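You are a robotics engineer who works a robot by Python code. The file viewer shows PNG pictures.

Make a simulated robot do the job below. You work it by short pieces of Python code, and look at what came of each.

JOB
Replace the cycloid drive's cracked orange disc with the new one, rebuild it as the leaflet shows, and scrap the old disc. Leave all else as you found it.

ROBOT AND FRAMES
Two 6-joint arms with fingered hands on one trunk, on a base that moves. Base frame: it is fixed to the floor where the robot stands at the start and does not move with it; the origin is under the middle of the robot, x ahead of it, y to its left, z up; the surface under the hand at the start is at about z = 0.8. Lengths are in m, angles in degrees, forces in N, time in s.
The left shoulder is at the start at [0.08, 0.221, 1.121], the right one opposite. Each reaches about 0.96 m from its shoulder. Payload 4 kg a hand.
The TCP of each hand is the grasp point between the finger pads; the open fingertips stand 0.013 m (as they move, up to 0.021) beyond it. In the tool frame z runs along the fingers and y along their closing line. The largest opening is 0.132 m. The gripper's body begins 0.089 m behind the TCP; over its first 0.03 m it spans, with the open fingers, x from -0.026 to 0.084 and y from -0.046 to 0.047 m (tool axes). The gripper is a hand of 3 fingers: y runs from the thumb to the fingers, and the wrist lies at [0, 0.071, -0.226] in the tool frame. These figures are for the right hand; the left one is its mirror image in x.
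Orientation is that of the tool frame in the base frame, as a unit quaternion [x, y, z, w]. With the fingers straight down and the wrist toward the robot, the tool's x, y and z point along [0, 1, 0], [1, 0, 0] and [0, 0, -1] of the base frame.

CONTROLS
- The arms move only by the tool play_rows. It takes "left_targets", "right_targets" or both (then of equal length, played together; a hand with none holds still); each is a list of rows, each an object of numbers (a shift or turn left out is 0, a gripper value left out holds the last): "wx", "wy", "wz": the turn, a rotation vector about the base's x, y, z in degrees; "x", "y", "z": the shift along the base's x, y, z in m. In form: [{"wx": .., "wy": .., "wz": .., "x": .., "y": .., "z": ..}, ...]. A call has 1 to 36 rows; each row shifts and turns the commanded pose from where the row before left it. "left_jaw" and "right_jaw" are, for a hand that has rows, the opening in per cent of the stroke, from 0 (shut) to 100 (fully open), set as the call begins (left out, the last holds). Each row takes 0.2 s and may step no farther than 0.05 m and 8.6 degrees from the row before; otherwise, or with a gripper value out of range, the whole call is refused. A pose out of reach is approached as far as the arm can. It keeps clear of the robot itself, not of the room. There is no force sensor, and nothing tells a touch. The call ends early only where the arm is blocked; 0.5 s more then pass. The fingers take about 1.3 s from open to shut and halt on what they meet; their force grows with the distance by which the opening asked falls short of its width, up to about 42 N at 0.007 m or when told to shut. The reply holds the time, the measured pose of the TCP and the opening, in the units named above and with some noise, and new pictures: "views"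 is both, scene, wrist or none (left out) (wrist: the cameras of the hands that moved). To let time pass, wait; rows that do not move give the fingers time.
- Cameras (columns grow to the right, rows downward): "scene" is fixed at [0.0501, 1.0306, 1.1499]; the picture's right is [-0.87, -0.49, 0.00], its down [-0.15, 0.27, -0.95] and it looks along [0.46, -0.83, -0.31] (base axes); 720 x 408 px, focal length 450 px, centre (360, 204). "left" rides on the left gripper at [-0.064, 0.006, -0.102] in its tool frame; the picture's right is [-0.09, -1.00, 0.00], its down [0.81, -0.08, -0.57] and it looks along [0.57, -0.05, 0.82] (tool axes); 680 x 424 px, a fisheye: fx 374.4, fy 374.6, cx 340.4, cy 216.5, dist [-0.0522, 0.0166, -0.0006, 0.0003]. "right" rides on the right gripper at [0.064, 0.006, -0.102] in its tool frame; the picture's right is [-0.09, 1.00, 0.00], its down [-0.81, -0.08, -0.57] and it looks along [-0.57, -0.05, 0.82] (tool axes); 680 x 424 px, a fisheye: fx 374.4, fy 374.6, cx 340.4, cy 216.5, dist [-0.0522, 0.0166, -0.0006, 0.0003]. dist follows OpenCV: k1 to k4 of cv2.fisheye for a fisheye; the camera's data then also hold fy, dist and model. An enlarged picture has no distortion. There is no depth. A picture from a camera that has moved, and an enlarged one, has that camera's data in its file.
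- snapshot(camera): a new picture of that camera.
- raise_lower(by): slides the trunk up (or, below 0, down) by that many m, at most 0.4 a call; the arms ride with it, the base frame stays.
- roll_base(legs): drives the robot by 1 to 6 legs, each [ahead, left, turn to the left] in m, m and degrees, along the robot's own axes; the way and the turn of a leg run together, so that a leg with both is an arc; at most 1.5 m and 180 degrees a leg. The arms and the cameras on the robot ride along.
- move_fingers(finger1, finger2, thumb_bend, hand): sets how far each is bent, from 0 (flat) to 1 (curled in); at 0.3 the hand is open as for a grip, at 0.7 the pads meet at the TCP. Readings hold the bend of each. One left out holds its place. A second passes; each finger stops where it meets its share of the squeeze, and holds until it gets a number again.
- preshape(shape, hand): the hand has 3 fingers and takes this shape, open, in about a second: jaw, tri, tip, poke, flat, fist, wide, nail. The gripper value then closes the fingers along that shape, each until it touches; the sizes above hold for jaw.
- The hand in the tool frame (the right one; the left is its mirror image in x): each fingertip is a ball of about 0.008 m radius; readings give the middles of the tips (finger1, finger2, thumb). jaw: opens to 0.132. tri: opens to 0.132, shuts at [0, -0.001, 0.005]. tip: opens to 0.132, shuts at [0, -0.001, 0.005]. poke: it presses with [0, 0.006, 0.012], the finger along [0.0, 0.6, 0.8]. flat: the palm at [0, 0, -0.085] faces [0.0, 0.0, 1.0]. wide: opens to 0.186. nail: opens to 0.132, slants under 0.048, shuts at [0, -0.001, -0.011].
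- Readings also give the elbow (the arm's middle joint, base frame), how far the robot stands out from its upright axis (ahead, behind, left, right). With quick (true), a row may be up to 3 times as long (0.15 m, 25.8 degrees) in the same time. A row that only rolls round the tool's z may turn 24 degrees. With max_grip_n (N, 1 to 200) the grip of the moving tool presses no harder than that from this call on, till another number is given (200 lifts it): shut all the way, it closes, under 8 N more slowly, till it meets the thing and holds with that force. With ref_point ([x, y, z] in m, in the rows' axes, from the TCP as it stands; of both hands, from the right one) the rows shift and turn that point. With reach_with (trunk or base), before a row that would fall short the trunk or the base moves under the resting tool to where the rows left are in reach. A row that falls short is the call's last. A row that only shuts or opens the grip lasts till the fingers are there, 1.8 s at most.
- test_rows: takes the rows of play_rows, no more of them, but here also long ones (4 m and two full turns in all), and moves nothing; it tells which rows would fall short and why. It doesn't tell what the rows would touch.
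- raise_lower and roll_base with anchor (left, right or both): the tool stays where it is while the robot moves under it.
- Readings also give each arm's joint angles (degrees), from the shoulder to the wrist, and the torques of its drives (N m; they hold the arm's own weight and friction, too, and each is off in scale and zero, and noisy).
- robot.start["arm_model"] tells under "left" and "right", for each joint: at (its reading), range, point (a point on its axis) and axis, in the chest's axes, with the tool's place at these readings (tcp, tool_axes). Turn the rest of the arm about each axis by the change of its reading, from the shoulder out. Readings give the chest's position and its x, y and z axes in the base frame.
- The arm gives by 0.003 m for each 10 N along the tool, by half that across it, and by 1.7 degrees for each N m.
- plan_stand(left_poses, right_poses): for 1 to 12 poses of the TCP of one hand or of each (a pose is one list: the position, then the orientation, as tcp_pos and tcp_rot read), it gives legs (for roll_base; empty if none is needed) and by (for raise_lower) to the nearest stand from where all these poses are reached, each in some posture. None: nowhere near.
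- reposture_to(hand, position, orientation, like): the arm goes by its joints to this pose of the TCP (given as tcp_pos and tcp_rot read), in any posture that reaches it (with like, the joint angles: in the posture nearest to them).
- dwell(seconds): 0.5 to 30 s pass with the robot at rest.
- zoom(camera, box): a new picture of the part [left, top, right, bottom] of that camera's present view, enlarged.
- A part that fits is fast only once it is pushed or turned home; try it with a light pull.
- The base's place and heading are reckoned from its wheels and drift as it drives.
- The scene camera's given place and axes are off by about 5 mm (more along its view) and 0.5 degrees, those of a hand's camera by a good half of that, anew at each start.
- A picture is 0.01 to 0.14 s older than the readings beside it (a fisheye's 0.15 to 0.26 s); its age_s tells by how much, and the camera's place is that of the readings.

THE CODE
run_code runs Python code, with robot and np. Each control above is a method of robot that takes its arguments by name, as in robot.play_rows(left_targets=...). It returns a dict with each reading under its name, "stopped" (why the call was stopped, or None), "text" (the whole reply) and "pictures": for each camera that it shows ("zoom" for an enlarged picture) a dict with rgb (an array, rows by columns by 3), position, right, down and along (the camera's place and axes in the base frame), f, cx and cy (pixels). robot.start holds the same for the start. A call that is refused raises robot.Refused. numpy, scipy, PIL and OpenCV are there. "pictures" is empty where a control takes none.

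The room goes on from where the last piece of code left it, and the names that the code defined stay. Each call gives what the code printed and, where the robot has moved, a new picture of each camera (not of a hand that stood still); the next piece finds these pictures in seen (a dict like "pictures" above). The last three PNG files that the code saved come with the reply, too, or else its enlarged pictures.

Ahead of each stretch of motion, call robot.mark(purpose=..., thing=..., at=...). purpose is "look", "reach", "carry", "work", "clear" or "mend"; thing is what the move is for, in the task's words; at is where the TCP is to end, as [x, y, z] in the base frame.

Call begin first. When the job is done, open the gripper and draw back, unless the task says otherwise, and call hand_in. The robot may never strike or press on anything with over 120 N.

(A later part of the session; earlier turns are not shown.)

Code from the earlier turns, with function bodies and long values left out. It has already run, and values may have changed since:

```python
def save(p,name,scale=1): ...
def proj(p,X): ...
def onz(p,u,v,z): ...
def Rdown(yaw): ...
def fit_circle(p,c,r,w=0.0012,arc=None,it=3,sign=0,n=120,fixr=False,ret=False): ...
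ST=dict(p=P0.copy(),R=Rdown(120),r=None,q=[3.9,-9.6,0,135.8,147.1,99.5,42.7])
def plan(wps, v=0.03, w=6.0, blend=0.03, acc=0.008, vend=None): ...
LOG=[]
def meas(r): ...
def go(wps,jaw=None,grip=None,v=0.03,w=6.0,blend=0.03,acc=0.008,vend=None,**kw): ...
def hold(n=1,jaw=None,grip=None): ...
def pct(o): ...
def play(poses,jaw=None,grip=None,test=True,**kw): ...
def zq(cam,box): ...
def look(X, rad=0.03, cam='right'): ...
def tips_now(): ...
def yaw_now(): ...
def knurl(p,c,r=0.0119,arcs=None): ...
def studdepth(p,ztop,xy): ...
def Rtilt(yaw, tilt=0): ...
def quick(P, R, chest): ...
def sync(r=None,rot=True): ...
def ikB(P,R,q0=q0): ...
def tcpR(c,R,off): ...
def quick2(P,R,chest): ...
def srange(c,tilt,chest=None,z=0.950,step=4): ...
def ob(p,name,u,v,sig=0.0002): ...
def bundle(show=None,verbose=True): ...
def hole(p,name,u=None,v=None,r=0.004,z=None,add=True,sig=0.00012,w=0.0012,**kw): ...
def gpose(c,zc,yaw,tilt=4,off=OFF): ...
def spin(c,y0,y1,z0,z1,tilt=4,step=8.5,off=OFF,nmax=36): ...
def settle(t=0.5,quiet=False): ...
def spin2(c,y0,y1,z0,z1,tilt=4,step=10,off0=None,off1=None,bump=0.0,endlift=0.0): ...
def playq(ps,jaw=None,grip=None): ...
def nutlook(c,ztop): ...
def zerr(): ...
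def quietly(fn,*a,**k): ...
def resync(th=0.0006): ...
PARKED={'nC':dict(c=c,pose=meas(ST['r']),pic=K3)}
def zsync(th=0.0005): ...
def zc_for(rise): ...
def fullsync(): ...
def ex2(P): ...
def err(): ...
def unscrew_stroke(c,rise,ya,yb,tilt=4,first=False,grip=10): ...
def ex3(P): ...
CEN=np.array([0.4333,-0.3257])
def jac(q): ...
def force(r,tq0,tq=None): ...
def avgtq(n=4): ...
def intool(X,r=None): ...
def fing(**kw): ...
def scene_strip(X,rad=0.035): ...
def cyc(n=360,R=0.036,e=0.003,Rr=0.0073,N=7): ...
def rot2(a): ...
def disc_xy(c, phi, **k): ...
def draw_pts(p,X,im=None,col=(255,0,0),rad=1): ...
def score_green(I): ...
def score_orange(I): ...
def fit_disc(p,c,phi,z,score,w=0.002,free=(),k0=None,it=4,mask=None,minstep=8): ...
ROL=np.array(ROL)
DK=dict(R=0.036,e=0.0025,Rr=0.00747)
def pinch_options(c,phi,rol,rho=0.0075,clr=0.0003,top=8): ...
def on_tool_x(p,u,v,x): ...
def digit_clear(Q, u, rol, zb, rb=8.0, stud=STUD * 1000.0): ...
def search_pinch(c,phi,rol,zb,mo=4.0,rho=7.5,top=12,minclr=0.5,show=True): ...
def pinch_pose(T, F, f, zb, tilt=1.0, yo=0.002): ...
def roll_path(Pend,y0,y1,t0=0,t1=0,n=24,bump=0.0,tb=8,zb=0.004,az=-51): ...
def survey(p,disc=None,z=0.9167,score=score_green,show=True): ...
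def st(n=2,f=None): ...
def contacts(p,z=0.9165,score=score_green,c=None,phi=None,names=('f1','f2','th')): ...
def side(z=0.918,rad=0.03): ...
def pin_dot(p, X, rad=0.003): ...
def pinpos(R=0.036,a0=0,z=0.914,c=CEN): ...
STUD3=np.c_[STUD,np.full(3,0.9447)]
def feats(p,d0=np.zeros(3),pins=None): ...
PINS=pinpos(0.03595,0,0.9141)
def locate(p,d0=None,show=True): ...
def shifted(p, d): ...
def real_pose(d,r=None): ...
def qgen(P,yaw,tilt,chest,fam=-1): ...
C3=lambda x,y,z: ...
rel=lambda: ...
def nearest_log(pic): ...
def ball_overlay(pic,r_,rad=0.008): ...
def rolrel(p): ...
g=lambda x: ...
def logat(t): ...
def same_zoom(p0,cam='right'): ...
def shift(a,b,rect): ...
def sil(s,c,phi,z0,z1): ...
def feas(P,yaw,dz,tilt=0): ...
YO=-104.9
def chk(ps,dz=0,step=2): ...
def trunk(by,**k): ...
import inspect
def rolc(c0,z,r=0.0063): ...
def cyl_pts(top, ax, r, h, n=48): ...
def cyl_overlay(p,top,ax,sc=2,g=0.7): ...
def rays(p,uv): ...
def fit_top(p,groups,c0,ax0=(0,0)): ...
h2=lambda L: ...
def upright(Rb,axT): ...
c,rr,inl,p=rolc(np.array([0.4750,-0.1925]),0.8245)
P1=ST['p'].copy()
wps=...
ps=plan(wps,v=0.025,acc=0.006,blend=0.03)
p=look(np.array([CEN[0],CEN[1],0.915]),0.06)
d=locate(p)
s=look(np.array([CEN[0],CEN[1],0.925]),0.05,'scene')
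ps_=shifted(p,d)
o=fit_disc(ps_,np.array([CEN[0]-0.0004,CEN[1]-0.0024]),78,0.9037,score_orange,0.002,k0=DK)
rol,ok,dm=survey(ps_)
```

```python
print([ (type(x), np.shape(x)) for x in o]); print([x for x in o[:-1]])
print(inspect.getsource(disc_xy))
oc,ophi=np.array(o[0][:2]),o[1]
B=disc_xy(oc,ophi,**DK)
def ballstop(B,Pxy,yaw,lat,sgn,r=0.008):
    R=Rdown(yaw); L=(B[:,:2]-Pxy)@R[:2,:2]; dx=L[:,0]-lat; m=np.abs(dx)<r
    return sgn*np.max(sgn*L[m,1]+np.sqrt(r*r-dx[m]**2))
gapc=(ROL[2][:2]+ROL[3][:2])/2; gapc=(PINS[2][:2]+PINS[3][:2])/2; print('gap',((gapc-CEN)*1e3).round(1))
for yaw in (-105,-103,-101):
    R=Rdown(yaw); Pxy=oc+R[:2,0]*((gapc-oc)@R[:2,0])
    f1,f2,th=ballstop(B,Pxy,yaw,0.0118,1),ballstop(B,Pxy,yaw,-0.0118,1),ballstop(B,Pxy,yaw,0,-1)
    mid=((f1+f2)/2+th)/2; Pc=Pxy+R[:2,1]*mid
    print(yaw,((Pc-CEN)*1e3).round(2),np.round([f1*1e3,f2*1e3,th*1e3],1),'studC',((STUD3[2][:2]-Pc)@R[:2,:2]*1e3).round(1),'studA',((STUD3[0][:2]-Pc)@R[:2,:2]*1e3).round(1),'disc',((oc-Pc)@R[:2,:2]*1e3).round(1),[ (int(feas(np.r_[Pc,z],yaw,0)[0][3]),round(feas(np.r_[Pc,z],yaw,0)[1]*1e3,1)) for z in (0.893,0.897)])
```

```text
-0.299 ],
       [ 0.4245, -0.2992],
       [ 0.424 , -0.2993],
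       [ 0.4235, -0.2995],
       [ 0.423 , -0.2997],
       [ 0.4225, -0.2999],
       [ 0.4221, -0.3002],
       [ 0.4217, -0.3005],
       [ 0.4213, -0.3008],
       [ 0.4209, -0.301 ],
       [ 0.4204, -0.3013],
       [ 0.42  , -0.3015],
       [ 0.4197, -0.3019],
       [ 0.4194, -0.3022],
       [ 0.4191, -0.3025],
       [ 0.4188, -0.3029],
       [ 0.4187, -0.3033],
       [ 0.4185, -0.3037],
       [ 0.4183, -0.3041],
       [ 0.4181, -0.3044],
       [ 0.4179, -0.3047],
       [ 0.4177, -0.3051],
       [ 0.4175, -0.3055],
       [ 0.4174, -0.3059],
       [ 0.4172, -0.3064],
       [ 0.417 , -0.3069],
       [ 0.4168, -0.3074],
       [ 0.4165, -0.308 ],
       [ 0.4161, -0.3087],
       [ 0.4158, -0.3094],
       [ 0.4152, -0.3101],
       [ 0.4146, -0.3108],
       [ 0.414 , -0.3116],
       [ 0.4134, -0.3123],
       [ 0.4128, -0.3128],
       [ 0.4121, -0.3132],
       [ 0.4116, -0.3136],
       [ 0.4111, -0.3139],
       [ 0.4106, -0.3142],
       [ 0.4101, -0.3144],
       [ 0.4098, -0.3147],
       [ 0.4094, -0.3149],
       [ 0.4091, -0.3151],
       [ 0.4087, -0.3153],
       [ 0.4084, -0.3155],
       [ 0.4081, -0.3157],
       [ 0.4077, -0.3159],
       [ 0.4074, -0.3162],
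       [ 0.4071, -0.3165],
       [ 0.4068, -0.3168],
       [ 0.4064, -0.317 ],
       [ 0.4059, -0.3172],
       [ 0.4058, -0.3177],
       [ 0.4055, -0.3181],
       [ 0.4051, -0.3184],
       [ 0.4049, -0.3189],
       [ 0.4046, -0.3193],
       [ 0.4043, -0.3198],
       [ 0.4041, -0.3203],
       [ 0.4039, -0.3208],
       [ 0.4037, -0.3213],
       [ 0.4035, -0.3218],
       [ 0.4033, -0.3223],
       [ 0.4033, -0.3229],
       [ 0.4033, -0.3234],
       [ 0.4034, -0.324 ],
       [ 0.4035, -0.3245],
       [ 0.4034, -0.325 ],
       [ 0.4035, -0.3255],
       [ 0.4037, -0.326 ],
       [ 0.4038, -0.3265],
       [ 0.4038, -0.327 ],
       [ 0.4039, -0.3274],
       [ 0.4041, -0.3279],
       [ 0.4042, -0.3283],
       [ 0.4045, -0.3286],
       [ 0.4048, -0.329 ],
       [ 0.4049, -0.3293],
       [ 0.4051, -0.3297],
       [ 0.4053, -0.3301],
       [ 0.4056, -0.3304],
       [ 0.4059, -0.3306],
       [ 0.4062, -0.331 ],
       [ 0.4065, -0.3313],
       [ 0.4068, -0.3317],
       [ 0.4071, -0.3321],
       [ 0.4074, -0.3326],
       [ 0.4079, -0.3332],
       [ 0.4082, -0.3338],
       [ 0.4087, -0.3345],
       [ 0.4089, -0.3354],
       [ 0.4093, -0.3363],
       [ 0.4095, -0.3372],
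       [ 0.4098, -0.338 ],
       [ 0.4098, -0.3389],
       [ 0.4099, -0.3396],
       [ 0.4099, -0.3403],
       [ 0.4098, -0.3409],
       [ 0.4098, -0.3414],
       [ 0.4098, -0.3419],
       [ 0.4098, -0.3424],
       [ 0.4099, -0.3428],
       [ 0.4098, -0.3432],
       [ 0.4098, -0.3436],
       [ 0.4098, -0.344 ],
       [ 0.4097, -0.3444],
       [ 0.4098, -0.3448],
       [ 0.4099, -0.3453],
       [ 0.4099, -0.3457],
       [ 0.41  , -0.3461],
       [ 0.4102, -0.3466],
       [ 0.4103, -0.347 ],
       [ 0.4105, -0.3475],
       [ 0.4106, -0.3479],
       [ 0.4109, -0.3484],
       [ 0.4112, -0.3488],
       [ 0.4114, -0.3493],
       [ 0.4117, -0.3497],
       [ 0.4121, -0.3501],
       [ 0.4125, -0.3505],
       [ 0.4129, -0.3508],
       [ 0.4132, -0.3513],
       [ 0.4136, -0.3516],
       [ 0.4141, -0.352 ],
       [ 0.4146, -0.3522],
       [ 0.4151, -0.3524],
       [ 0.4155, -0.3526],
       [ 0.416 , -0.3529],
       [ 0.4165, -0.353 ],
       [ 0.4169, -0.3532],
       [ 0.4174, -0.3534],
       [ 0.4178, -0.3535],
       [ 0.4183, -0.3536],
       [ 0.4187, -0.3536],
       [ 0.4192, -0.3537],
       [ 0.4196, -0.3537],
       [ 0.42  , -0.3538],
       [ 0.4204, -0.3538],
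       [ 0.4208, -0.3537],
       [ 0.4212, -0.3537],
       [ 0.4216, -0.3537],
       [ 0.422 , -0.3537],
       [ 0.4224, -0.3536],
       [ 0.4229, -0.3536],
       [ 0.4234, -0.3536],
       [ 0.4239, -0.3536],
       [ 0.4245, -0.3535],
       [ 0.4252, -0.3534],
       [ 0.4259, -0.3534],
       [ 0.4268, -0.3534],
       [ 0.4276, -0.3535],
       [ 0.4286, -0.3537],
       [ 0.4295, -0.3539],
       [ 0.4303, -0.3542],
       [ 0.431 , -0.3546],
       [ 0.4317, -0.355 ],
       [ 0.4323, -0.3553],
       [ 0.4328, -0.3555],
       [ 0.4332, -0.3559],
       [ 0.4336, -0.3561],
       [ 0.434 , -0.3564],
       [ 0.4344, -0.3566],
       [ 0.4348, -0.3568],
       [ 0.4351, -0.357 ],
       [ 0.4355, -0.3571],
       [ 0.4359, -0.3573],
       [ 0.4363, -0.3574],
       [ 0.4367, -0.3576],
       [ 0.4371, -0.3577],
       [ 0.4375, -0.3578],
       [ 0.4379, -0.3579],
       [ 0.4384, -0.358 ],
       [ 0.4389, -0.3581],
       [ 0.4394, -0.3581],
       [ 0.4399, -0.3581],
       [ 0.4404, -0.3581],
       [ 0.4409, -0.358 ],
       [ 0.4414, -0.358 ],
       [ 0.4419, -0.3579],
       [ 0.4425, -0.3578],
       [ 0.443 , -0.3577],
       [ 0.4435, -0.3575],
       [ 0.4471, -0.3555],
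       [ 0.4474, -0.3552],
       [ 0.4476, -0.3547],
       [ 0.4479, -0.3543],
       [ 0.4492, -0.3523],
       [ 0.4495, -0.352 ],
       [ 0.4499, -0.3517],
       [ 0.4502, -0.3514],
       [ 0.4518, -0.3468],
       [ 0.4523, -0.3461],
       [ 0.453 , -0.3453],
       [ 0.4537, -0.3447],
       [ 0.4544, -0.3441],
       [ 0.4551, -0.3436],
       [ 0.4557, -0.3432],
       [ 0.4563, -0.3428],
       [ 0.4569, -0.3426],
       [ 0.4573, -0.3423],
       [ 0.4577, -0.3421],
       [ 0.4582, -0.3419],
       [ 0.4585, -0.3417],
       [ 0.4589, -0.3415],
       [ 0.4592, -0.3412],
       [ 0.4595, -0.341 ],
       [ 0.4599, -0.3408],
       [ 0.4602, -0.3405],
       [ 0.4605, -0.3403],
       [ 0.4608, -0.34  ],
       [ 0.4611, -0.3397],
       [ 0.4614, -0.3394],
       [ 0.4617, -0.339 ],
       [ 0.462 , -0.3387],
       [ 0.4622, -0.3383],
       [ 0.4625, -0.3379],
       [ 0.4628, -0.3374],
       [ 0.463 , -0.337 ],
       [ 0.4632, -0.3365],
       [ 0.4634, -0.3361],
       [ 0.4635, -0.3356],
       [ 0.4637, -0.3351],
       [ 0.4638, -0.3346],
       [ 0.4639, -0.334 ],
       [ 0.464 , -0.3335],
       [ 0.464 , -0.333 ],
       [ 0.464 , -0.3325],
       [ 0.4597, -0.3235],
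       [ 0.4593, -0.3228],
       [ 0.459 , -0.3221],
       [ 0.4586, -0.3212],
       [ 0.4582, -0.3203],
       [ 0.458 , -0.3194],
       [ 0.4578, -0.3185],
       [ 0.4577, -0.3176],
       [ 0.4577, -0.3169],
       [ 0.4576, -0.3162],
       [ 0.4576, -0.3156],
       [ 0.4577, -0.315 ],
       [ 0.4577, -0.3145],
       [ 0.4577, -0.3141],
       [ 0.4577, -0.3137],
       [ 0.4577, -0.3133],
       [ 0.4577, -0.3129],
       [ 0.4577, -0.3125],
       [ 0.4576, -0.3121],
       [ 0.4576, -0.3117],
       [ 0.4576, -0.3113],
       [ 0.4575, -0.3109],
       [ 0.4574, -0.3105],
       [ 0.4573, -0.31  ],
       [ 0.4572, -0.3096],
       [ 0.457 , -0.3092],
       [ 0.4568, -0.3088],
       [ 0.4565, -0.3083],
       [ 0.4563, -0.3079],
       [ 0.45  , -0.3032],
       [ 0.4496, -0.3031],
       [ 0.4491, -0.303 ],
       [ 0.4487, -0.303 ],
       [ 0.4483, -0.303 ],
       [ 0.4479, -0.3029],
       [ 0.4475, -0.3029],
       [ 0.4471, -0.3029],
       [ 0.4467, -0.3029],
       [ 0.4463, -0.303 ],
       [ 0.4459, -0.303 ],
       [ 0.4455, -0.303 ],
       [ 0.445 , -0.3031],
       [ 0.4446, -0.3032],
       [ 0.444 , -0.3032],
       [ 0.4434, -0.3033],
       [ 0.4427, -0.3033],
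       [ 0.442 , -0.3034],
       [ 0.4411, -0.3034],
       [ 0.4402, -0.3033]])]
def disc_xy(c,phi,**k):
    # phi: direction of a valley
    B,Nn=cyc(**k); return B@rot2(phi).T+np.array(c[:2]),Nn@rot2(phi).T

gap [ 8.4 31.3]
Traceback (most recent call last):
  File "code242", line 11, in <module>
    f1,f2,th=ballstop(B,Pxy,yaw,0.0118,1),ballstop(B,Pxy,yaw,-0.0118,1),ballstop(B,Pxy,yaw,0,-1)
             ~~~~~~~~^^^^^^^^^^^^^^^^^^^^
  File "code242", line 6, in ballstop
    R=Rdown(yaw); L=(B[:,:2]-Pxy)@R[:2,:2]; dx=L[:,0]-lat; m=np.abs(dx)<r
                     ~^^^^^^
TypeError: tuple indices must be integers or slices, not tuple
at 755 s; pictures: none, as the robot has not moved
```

```python
for x in o: print(np.shape(x) if np.size(x)>8 else x)
B=disc_xy(oc,ophi,**DK)[0]
for yaw in (-105,-103,-101):
    R=Rdown(yaw); Pxy=oc+R[:2,0]*((gapc-oc)@R[:2,0])
    f1,f2,th=ballstop(B,Pxy,yaw,0.0118,1),ballstop(B,Pxy,yaw,-0.0118,1),ballstop(B,Pxy,yaw,0,-1)
    mid=((f1+f2)/2+th)/2; Pc=Pxy+R[:2,1]*mid
    print(yaw,((Pc-CEN)*1e3).round(2),np.round([f1*1e3,f2*1e3,th*1e3],1),'studC',((STUD3[2][:2]-Pc)@R[:2,:2]*1e3).round(1),'studA',((STUD3[0][:2]-Pc)@R[:2,:2]*1e3).round(1),'disc',((oc-Pc)@R[:2,:2]*1e3).round(1),[ (int(feas(np.r_[Pc,z],yaw,0)[0][3]),round(feas(np.r_[Pc,z],yaw,0)[1]*1e3,1)) for z in (0.893,0.897)])
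```

```text
[ 433.9444 -328.2279   78.0338]
296
0.5337837837837838
(296, 2)
(360, 2)
Traceback (most recent call last):
  File "code243", line 5, in <module>
    f1,f2,th=ballstop(B,Pxy,yaw,0.0118,1),ballstop(B,Pxy,yaw,-0.0118,1),ballstop(B,Pxy,yaw,0,-1)
             ~~~~~~~~^^^^^^^^^^^^^^^^^^^^
  File "code242", line 7, in ballstop
    return sgn*np.max(sgn*L[m,1]+np.sqrt(r*r-dx[m]**2))
               ~~~~~~^^^^^^^^^^^^^^^^^^^^^^^^^^^^^^^^^^
ValueError: zero-size array to reduction operation maximum which has no identity
at 755 s; pictures: none, as the robot has not moved
```

```python
oc,ophi=o[0][:2]/1e3,o[0][2]; print(((oc-CEN)*1e3).round(2),ophi)
B=disc_xy(oc,ophi,**DK)[0]
for yaw in (-105,-103,-101):
    R=Rdown(yaw); Pxy=oc+R[:2,0]*((gapc-oc)@R[:2,0])
    f1,f2,th=ballstop(B,Pxy,yaw,0.0118,1),ballstop(B,Pxy,yaw,-0.0118,1),ballstop(B,Pxy,yaw,0,-1)
    mid=((f1+f2)/2+th)/2; Pc=Pxy+R[:2,1]*mid
    print(yaw,((Pc-CEN)*1e3).round(2),np.round([f1*1e3,f2*1e3,th*1e3],1),'studC',((STUD3[2][:2]-Pc)@R[:2,:2]*1e3).round(1),'studA',((STUD3[0][:2]-Pc)@R[:2,:2]*1e3).round(1),'disc',((oc-Pc)@R[:2,:2]*1e3).round(1),[ (int(feas(np.r_[Pc,z],yaw,0)[0][3]),round(feas(np.r_[Pc,z],yaw,0)[1]*1e3,1)) for z in (0.893,0.897)])
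```

```text
[ 0.64 -2.53] 78.03381236890424
-105 [-0.81 -3.17] [ 35.7  36.4 -34.1] studC [-29.4  47.7] studA [-29.3 -54.4] disc [ 1.2 -1. ] [(25, 0.0), (28, 0.0)]
-103 [ 0.38 -3.56] [ 36.   36.4 -34.1] studC [-32.2  46.5] studA [-28.6 -55.5] disc [ 0.  -1.1] [(21, 0.0), (25, 0.0)]
-101 [ 1.61 -3.78] [ 36.2  36.1 -34.1] studC [-35.1  45.4] studA [-27.9 -56.5] disc [-1.2 -1. ] [(15, 0.0), (21, 0.0)]
at 755 s; pictures: none, as the robot has not moved
```

```python
YD=-103; GD=C3(0.38,-3.56,0)
freeD=avgtq(2)
go([(GD+[0.0013,0.0008,0.922],Rdown(YD)),(GD+[0.0013,0.0008,0.907],Rdown(YD))],v=0.007,acc=0.003)
tq=avgtq(2); print(rel(),force(ST['r'],freeD,tq),ST['r']['right_fingertips'])
p=look(np.array([CEN[0],CEN[1],0.91]),0.055); d=locate(p); save(p,'h.png',2)
print('grip point in tool',intool(GD+[0,0,0.9037]+d),'gap',intool(np.r_[gapc,0.9037]+d))
s=look(np.array([CEN[0],CEN[1],0.915]),0.05,'scene'); save((255*(s['rgb']/255.)**0.6).astype(np.uint8),'s.png',2)
```

```text
t 757.5 stop None pos [ 0.4337 -0.3293  0.9068] err mm [-1.3 -0.8 -0.2] rot err [ 0.14  0.21 -0.33] open 0.0576 bend [0.54, 0.54, 0.48] 
   q [56.5, 45.7, 0.0, 29.6, 28.6, -103.7, 46.4] tq [-1.04, 18.75, 1.38, 7.67, 0.76, -0.05, -0.07] chz 1.4901 
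   tips [[0.0116, 0.0367, -0.004], [-0.0122, 0.0379, -0.0038], [-0.0001, -0.0376, -0.0054]]
[  0.4  -3.5 906.8] (array([-2.1, -0.3,  0.4]), array([ 0.21,  0.48, -0.42, -0.03, -0.04, -0.09])) [[0.0116, 0.0367, -0.004], [-0.0111, 0.0366, -0.0044], [0.0001, -0.0377, -0.0053]]
locate [ 0.94 -0.95  0.29] ['p0', 'p4', 'p5', 's0', 's1'] rms 0.10
grip point in tool [1.1 0.8 2.8] gap [  0.9 -35.    2.9]
at 759 s; pictures: scene, right, h.png, s.png
```

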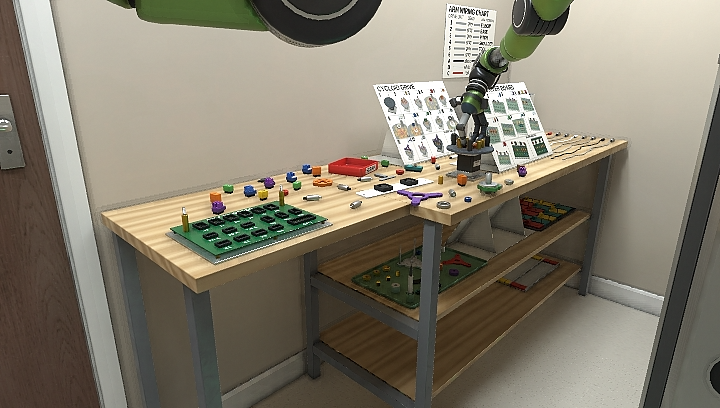

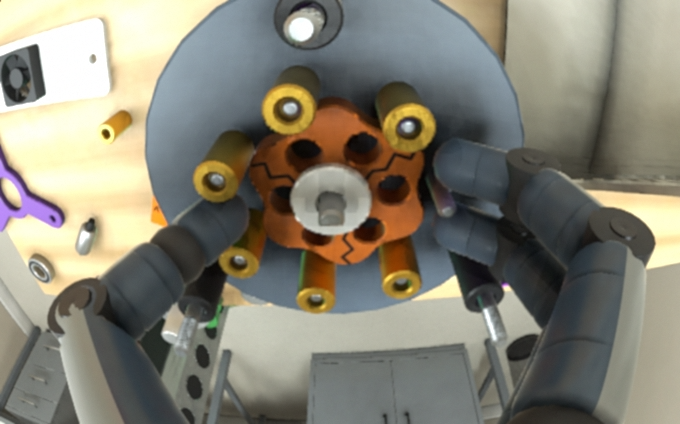

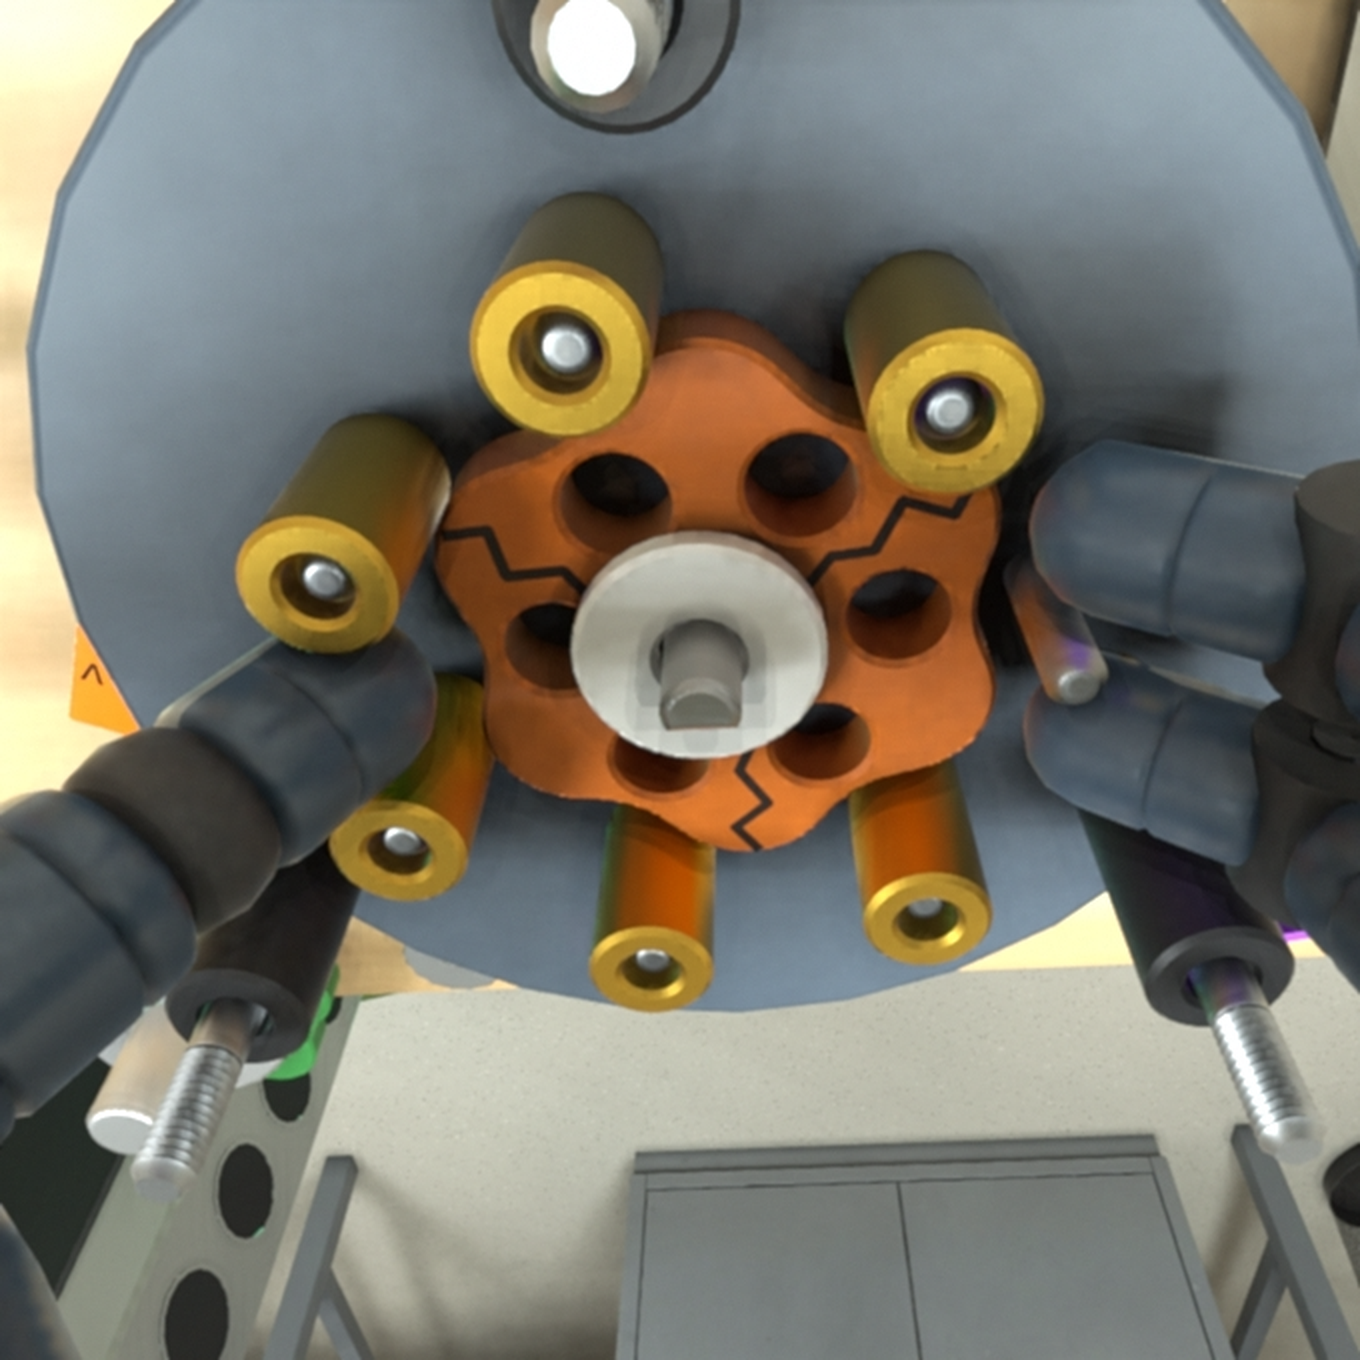

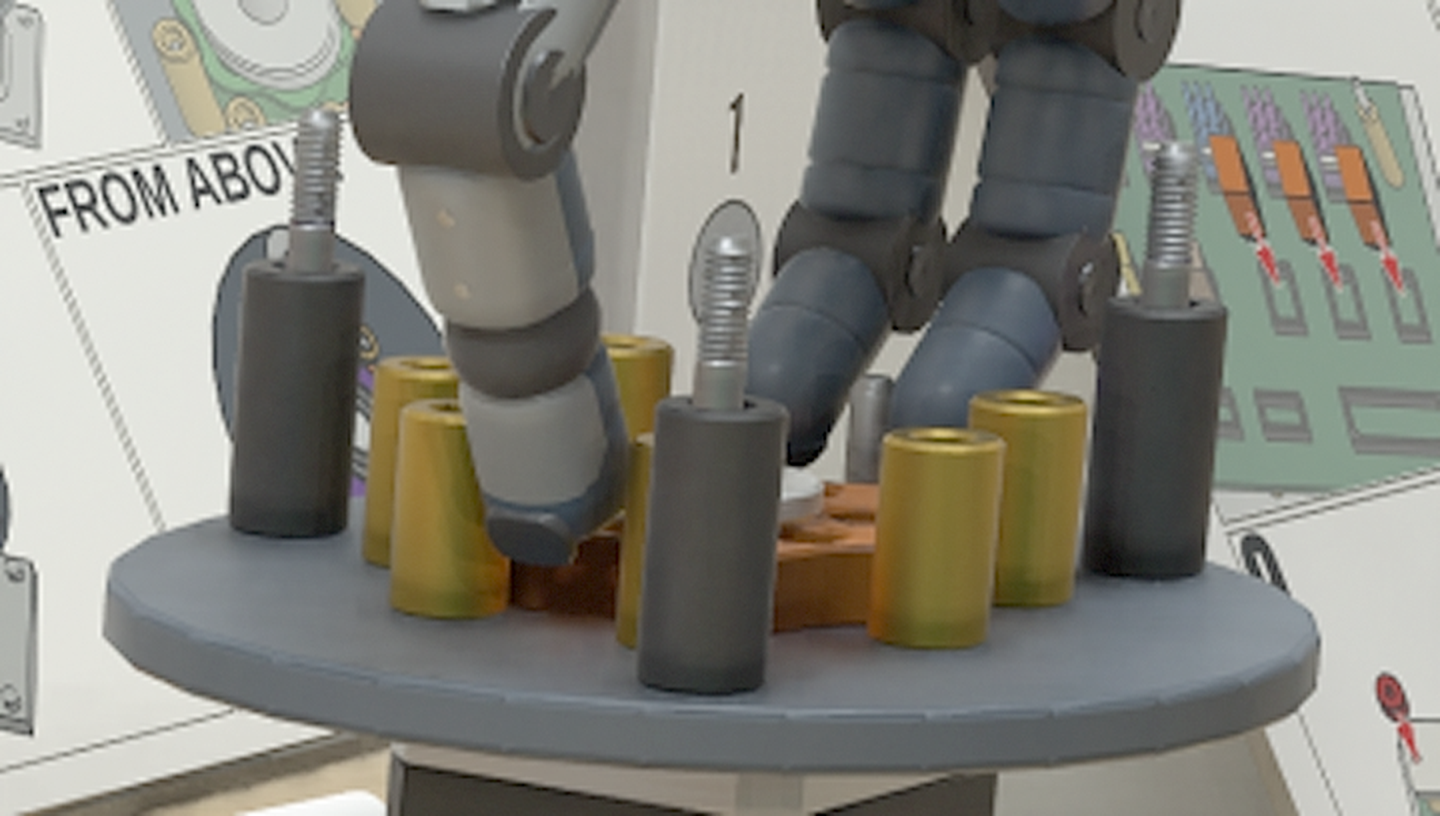

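```python
Rd=Rdown(YD)
P2=ST['p']+Rd[:,0]*0.0007+Rd[:,1]*0.0006
go([(np.r_[P2[:2],0.8990],None)],v=0.004,acc=0.003)
go([(np.r_[P2[:2],0.8962],None)],jaw=pct(0.0542),grip=5,v=0.001,acc=0.001)
tq=avgtq(2); print(rel(),force(ST['r'],freeD,tq),ST['r']['right_fingertips'],ST['r']['right_opening'])
p=look(np.array([CEN[0],CEN[1],0.91]),0.055); d=locate(p); save(p,'h.png',2)
print('grip point in tool',intool(GD+[0,0,0.9037]+d),'gap',intool(np.r_[gapc,0.9037]+d), 'tips z',((tips_now()-d)[:,2]*1e3).round(1))
s=look(np.array([CEN[0],CEN[1],0.91]),0.04,'scene'); save((255*(s['rgb']/255.)**0.55).astype(np.uint8),'s.png',2)
```

```text
t 759.5 stop None pos [ 0.4337 -0.3306  0.899 ] err mm [-1.8 -1.4  0. ] rot err [ 0.27  0.32 -0.33] open 0.0572 bend [0.54, 0.55, 0.48] 
   q [56.5, 48.1, 0.0, 23.6, 28.3, -100.6, 44.7] tq [-1.18, 20.61, 1.62, 7.13, 1.04, 0.54, -0.41] chz 1.4907 
   tips [[0.0116, 0.0367, -0.004], [-0.0122, 0.037, -0.0048], [-0.0007, -0.0378, -0.006]]
t 760.9 stop None pos [ 0.4347 -0.3305  0.8951] err mm [-0.8 -1.3 -1.1] rot err [ 0.27  0.32 -0.21] open 0.0542 bend [0.57, 0.57, 0.48] 
   q [56.5, 49.6, 0.0, 20.1, 28.2, -98.8, 43.6] tq [-1.01, 19.51, 1.63, 7.04, 0.67, 0.03, -0.02] chz 1.4906 
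   tips [[0.0134, 0.0344, -0.0059], [-0.0119, 0.0338, -0.0073], [0.0004, -0.0328, -0.0088]]
[  0.9  -4.9 895.2] (array([-2.7,  0.5, -0. ]), array([ 0.23,  0.8 , -0.67, -0.01, -0.02, -0.08])) [[0.0118, 0.0343, -0.0068], [-0.0119, 0.0338, -0.0073], [-0.0004, -0.0353, -0.0092]] 0.0543
locate [ 0.62 -0.64  1.  ] ['p0', 'p1', 'p4', 'p5', 's1', 's2'] rms 0.16
grip point in tool [-0.1 -0.7 -9.5] gap [ -0.4 -36.5  -9.4] tips z [900.8 901.5 903.5]
at 762 s; pictures: scene, right, h.png, s.png
```

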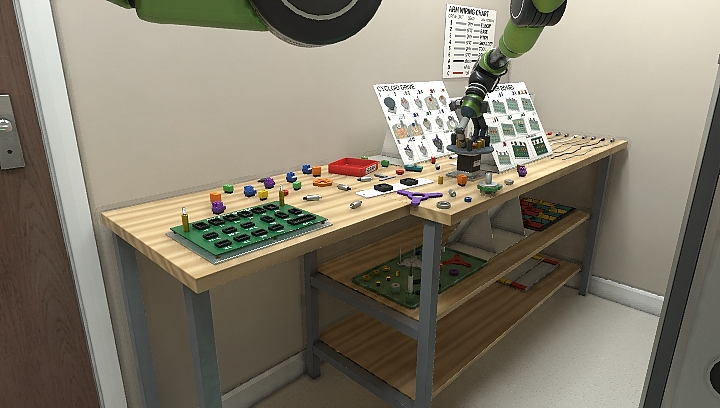

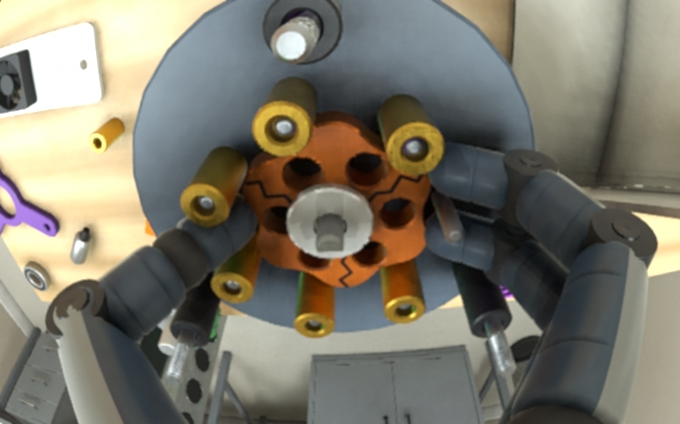

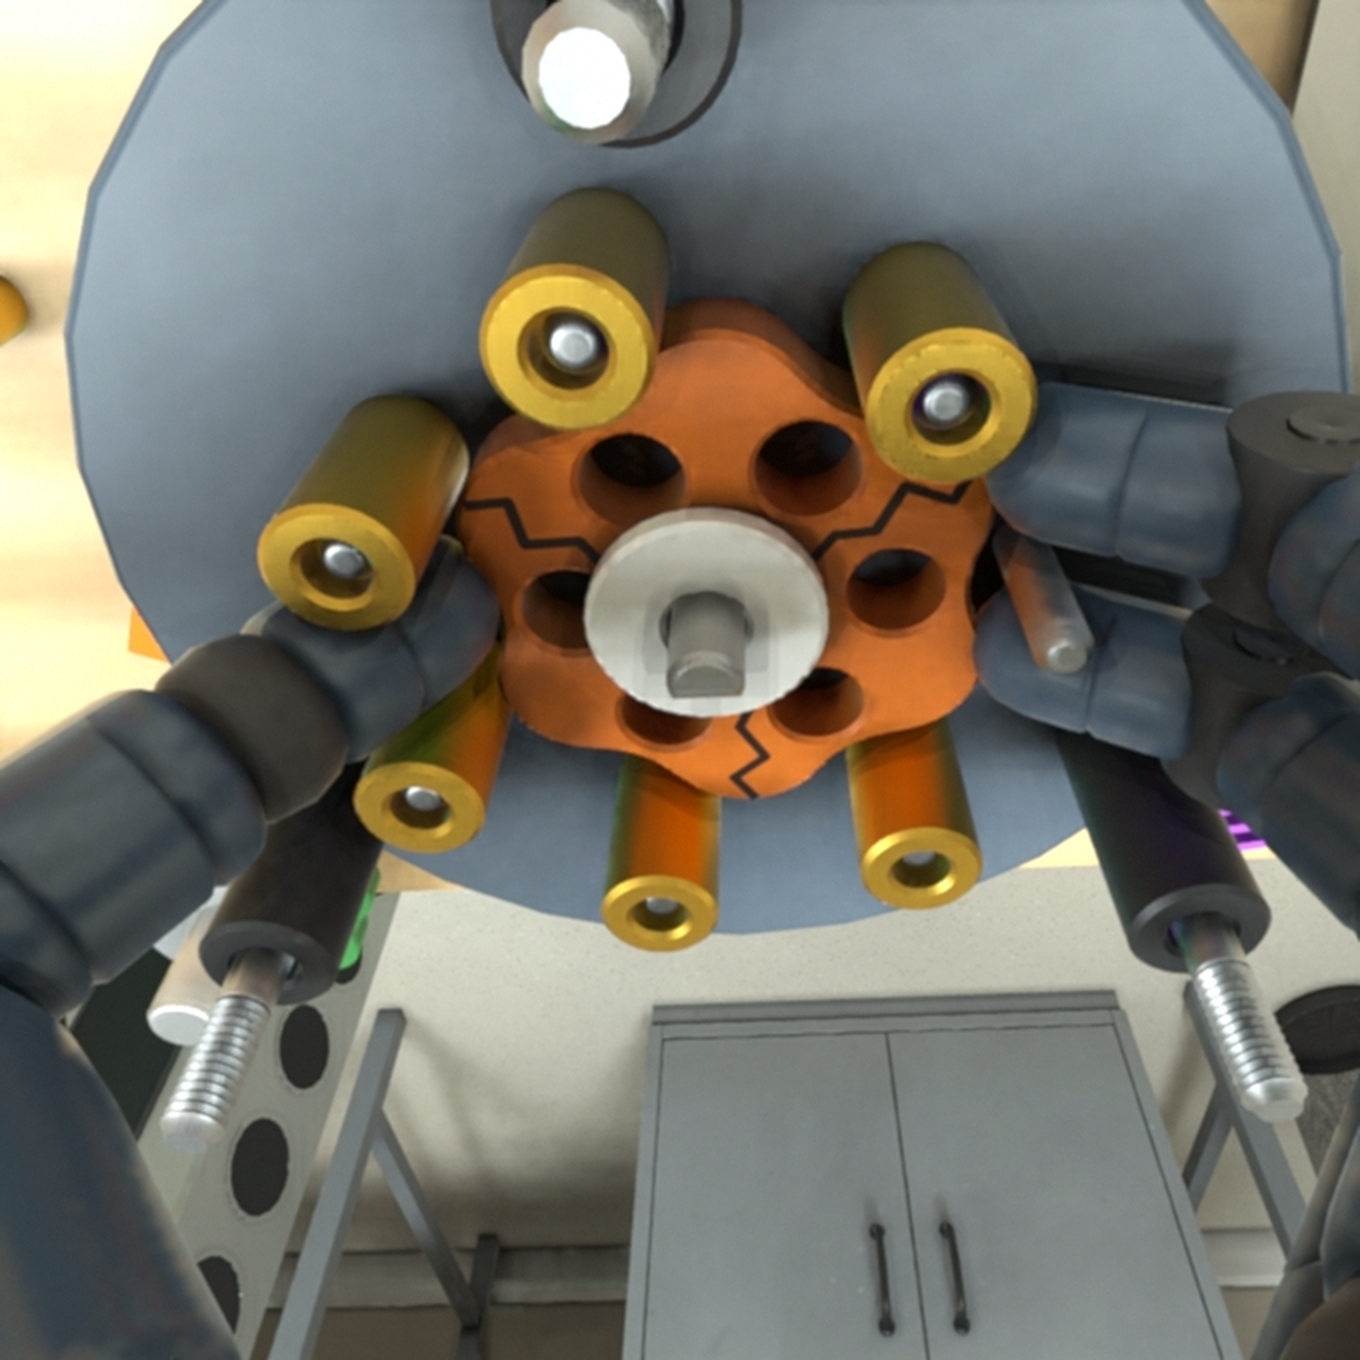

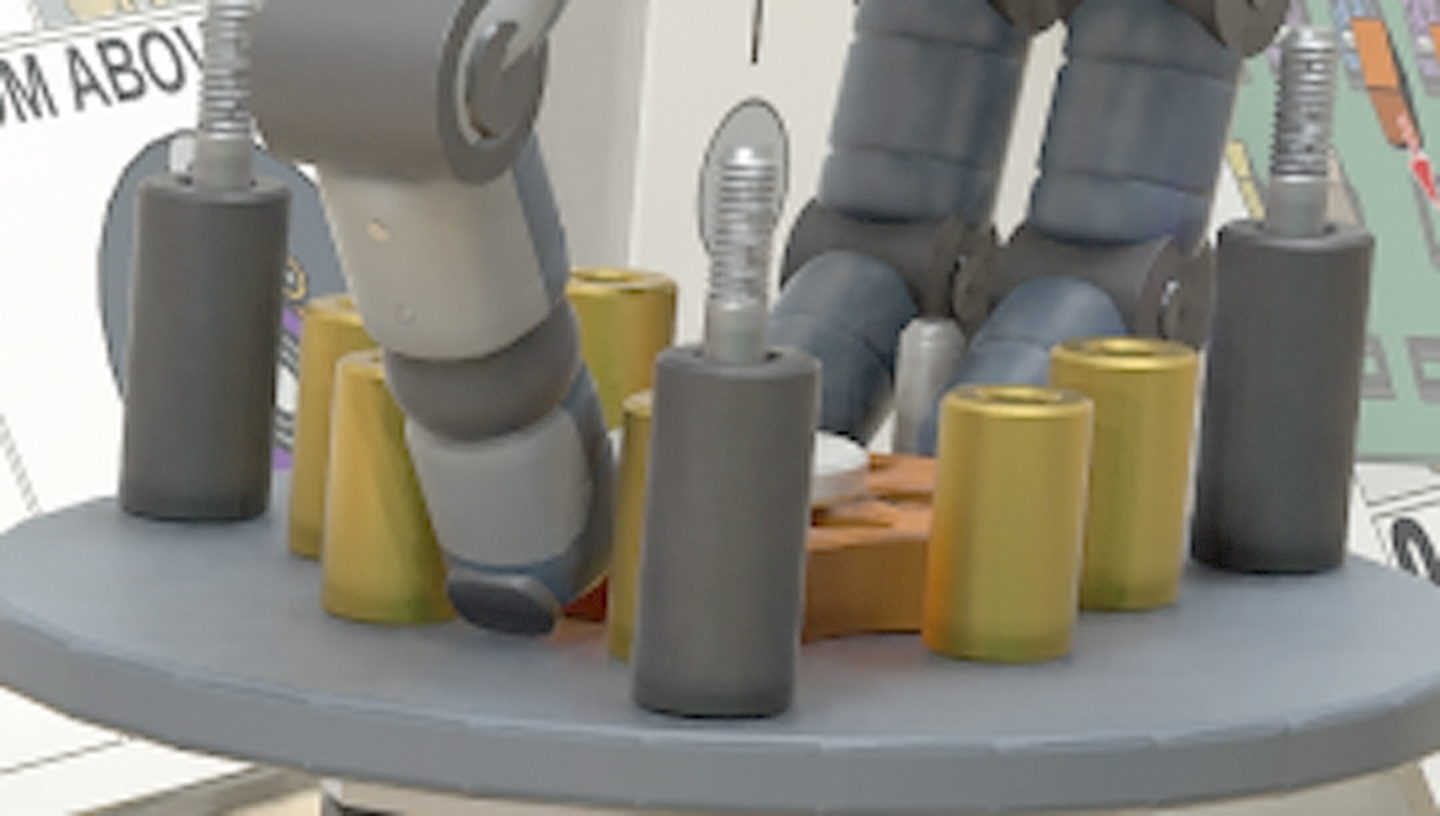

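```python
go([(ST['p']+[0,0,-0.0016],Rtilt(YD,2))],v=0.001,acc=0.001)
tq=avgtq(1); print(rel(),force(ST['r'],freeD,tq),'tips z',((tips_now()-d)[:,2]*1e3).round(1))
robot.mark(purpose='carry',thing='cracked orange disc with the washer on it, out to the bench',at=[0.472,-0.135,0.803])
hold(1,jaw=0,grip=5)
tq=avgtq(2); print(rel(),force(ST['r'],freeD,tq),ST['r']['right_fingertips'],ST['r']['right_opening'])
p=look(np.array([CEN[0],CEN[1],0.91]),0.055); d=locate(p); save(p,'h.png',2)
print('grip point in tool',intool(GD+[0,0,0.9037]+d), 'tips z',((tips_now()-d)[:,2]*1e3).round(1))
s=look(np.array([CEN[0],CEN[1],0.91]),0.04,'scene'); save((255*(s['rgb']/255.)**0.55).astype(np.uint8),'s.png',2)
```

```text
t 762.9 stop None pos [ 0.434  -0.3305  0.8954] err mm [-1.5 -1.3  0.8] rot err [ 0.08  0.34 -0.22] open 0.0536 bend [0.56, 0.56, 0.48] 
   q [55.9, 45.5, 0.0, 28.6, 27.3, -101.0, 45.8] tq [-0.29, 16.74, 1.45, 6.18, 0.04, 0.31, 0.04] chz 1.4907 
   tips [[0.0118, 0.0343, -0.0068], [-0.0126, 0.0348, -0.0065], [-0.0004, -0.0353, -0.0092]]
[  0.7  -4.8 895.4] (array([-0.6,  1. ,  5. ]), array([-0.21,  0.58, -0.35, -0.06, -0.01, -0.04])) tips z [902.2 902.1 902.4]
t 763.9 stop None pos [ 0.4354 -0.3293  0.8939] err mm [-0.1 -0.1 -0.7] rot err [ 0.08  0.34 -0.22] open 0.0525 bend [0.57, 0.57, 0.48] 
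   q [55.9, 45.3, 0.0, 28.7, 27.1, -100.9, 45.8] tq [-0.17, 17.91, 1.57, 6.92, 0.22, 0.11, 0.05] chz 1.4907 
   tips [[0.0118, 0.0343, -0.0068], [-0.0121, 0.0326, -0.0075], [-0.0012, -0.0328, -0.0107]]
[  2.   -3.6 893.8] (array([0.2, 0.5, 2.1]), array([ 0.06,  0.76, -0.56, -0.  ,  0.  , -0.02])) [[0.012, 0.0329, -0.0073], [-0.0121, 0.0326, -0.0075], [-0.0012, -0.0328, -0.0107]] 0.0519
locate [0.8  0.17 0.32] ['p0', 'p1', 'p4', 'p5', 's1', 's2'] rms 0.21
grip point in tool [ -0.9   0.3 -10.2] tips z [901.8 902.2 903. ]
at 765 s; pictures: scene, h.png, s.png
```

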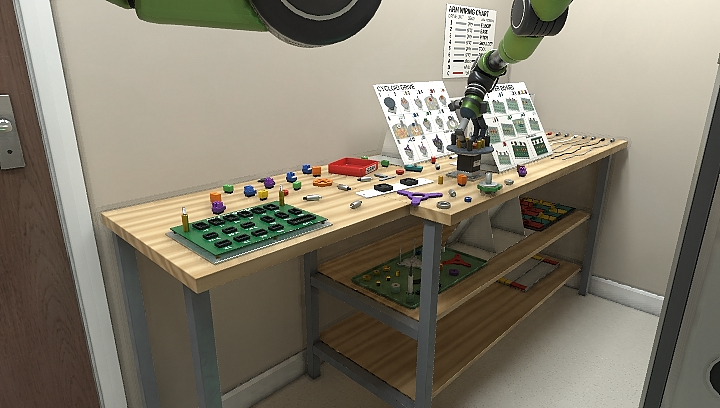

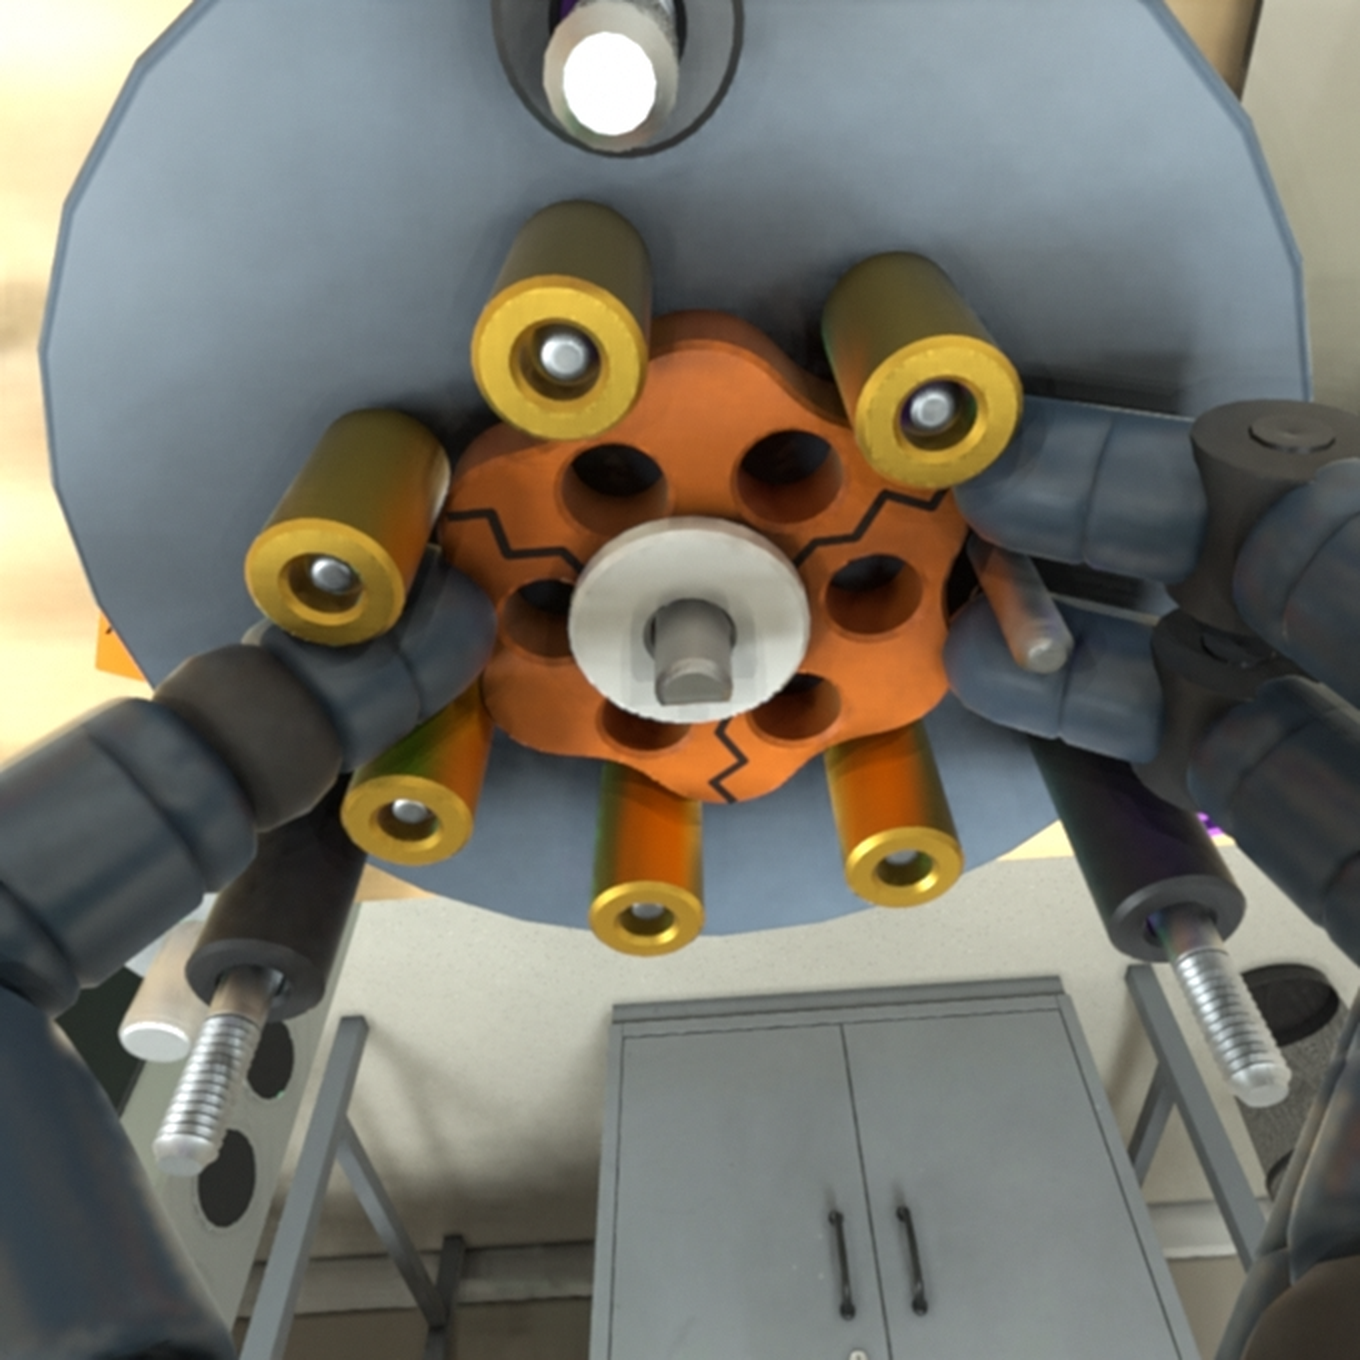

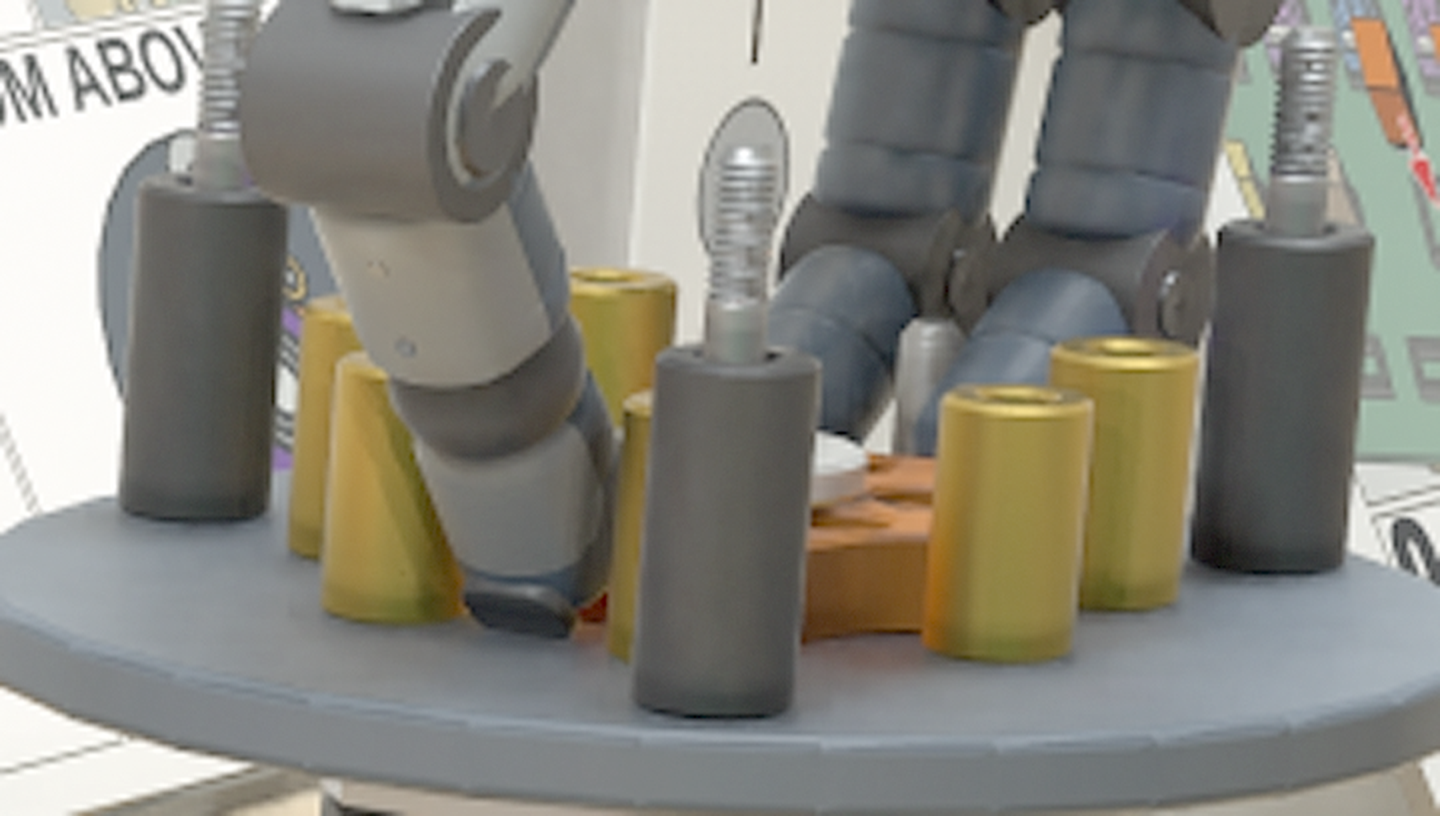

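```python
P3=ST['p'].copy()
go([(P3+[-0.0005,-0.0003,0.012],None)],v=0.003,acc=0.0015)
tq=avgtq(2); print(rel(),force(ST['r'],freeD,tq),ST['r']['right_fingertips'],ST['r']['right_opening'])
p=look(np.array([CEN[0],CEN[1],0.915]),0.055); d=locate(p); save(p,'h.png',2)
print('grip point in tool',intool(GD+[0,0,0.9037]+d), 'tips z',((tips_now()-d)[:,2]*1e3).round(1))
s=look(np.array([CEN[0],CEN[1],0.91]),0.04,'scene'); save((255*(s['rgb']/255.)**0.55).astype(np.uint8),'s.png',2)
```

```text
t 766.7 stop None pos [ 0.4348 -0.3293  0.9055] err mm [-0.2  0.2 -1.1] rot err [-0.04  0.35 -0.1 ] open 0.0396 bend [0.63, 0.63, 0.48] 
   q [55.9, 43.2, 0.0, 34.9, 27.5, -104.4, 47.6] tq [0.41, 18.05, 1.5, 7.24, 0.39, -0.15, 0.06] chz 1.4907 
   tips [[0.0116, 0.0279, -0.0122], [-0.0127, 0.0268, -0.0125], [0.0, -0.0275, -0.0127]]
[ -0.1  -5.1 906. ] (array([0. , 0. , 0.1]), array([ 0.1 ,  0.22, -0.18,  0.01, -0.  , -0.01])) [[0.0125, 0.0151, -0.0112], [-0.0116, 0.0148, -0.0113], [0.0, -0.0151, -0.0127]] 0.0135
locate [1.36 0.46 0.3 ] ['p0', 'p1', 'p4', 'p5', 'p6', 's0', 's1', 's2'] rms 0.04
grip point in tool [ 1.4 -2.4  1.9] tips z [917.4 917.6 917.8]
at 768 s; pictures: scene, right, h.png, s.png
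```

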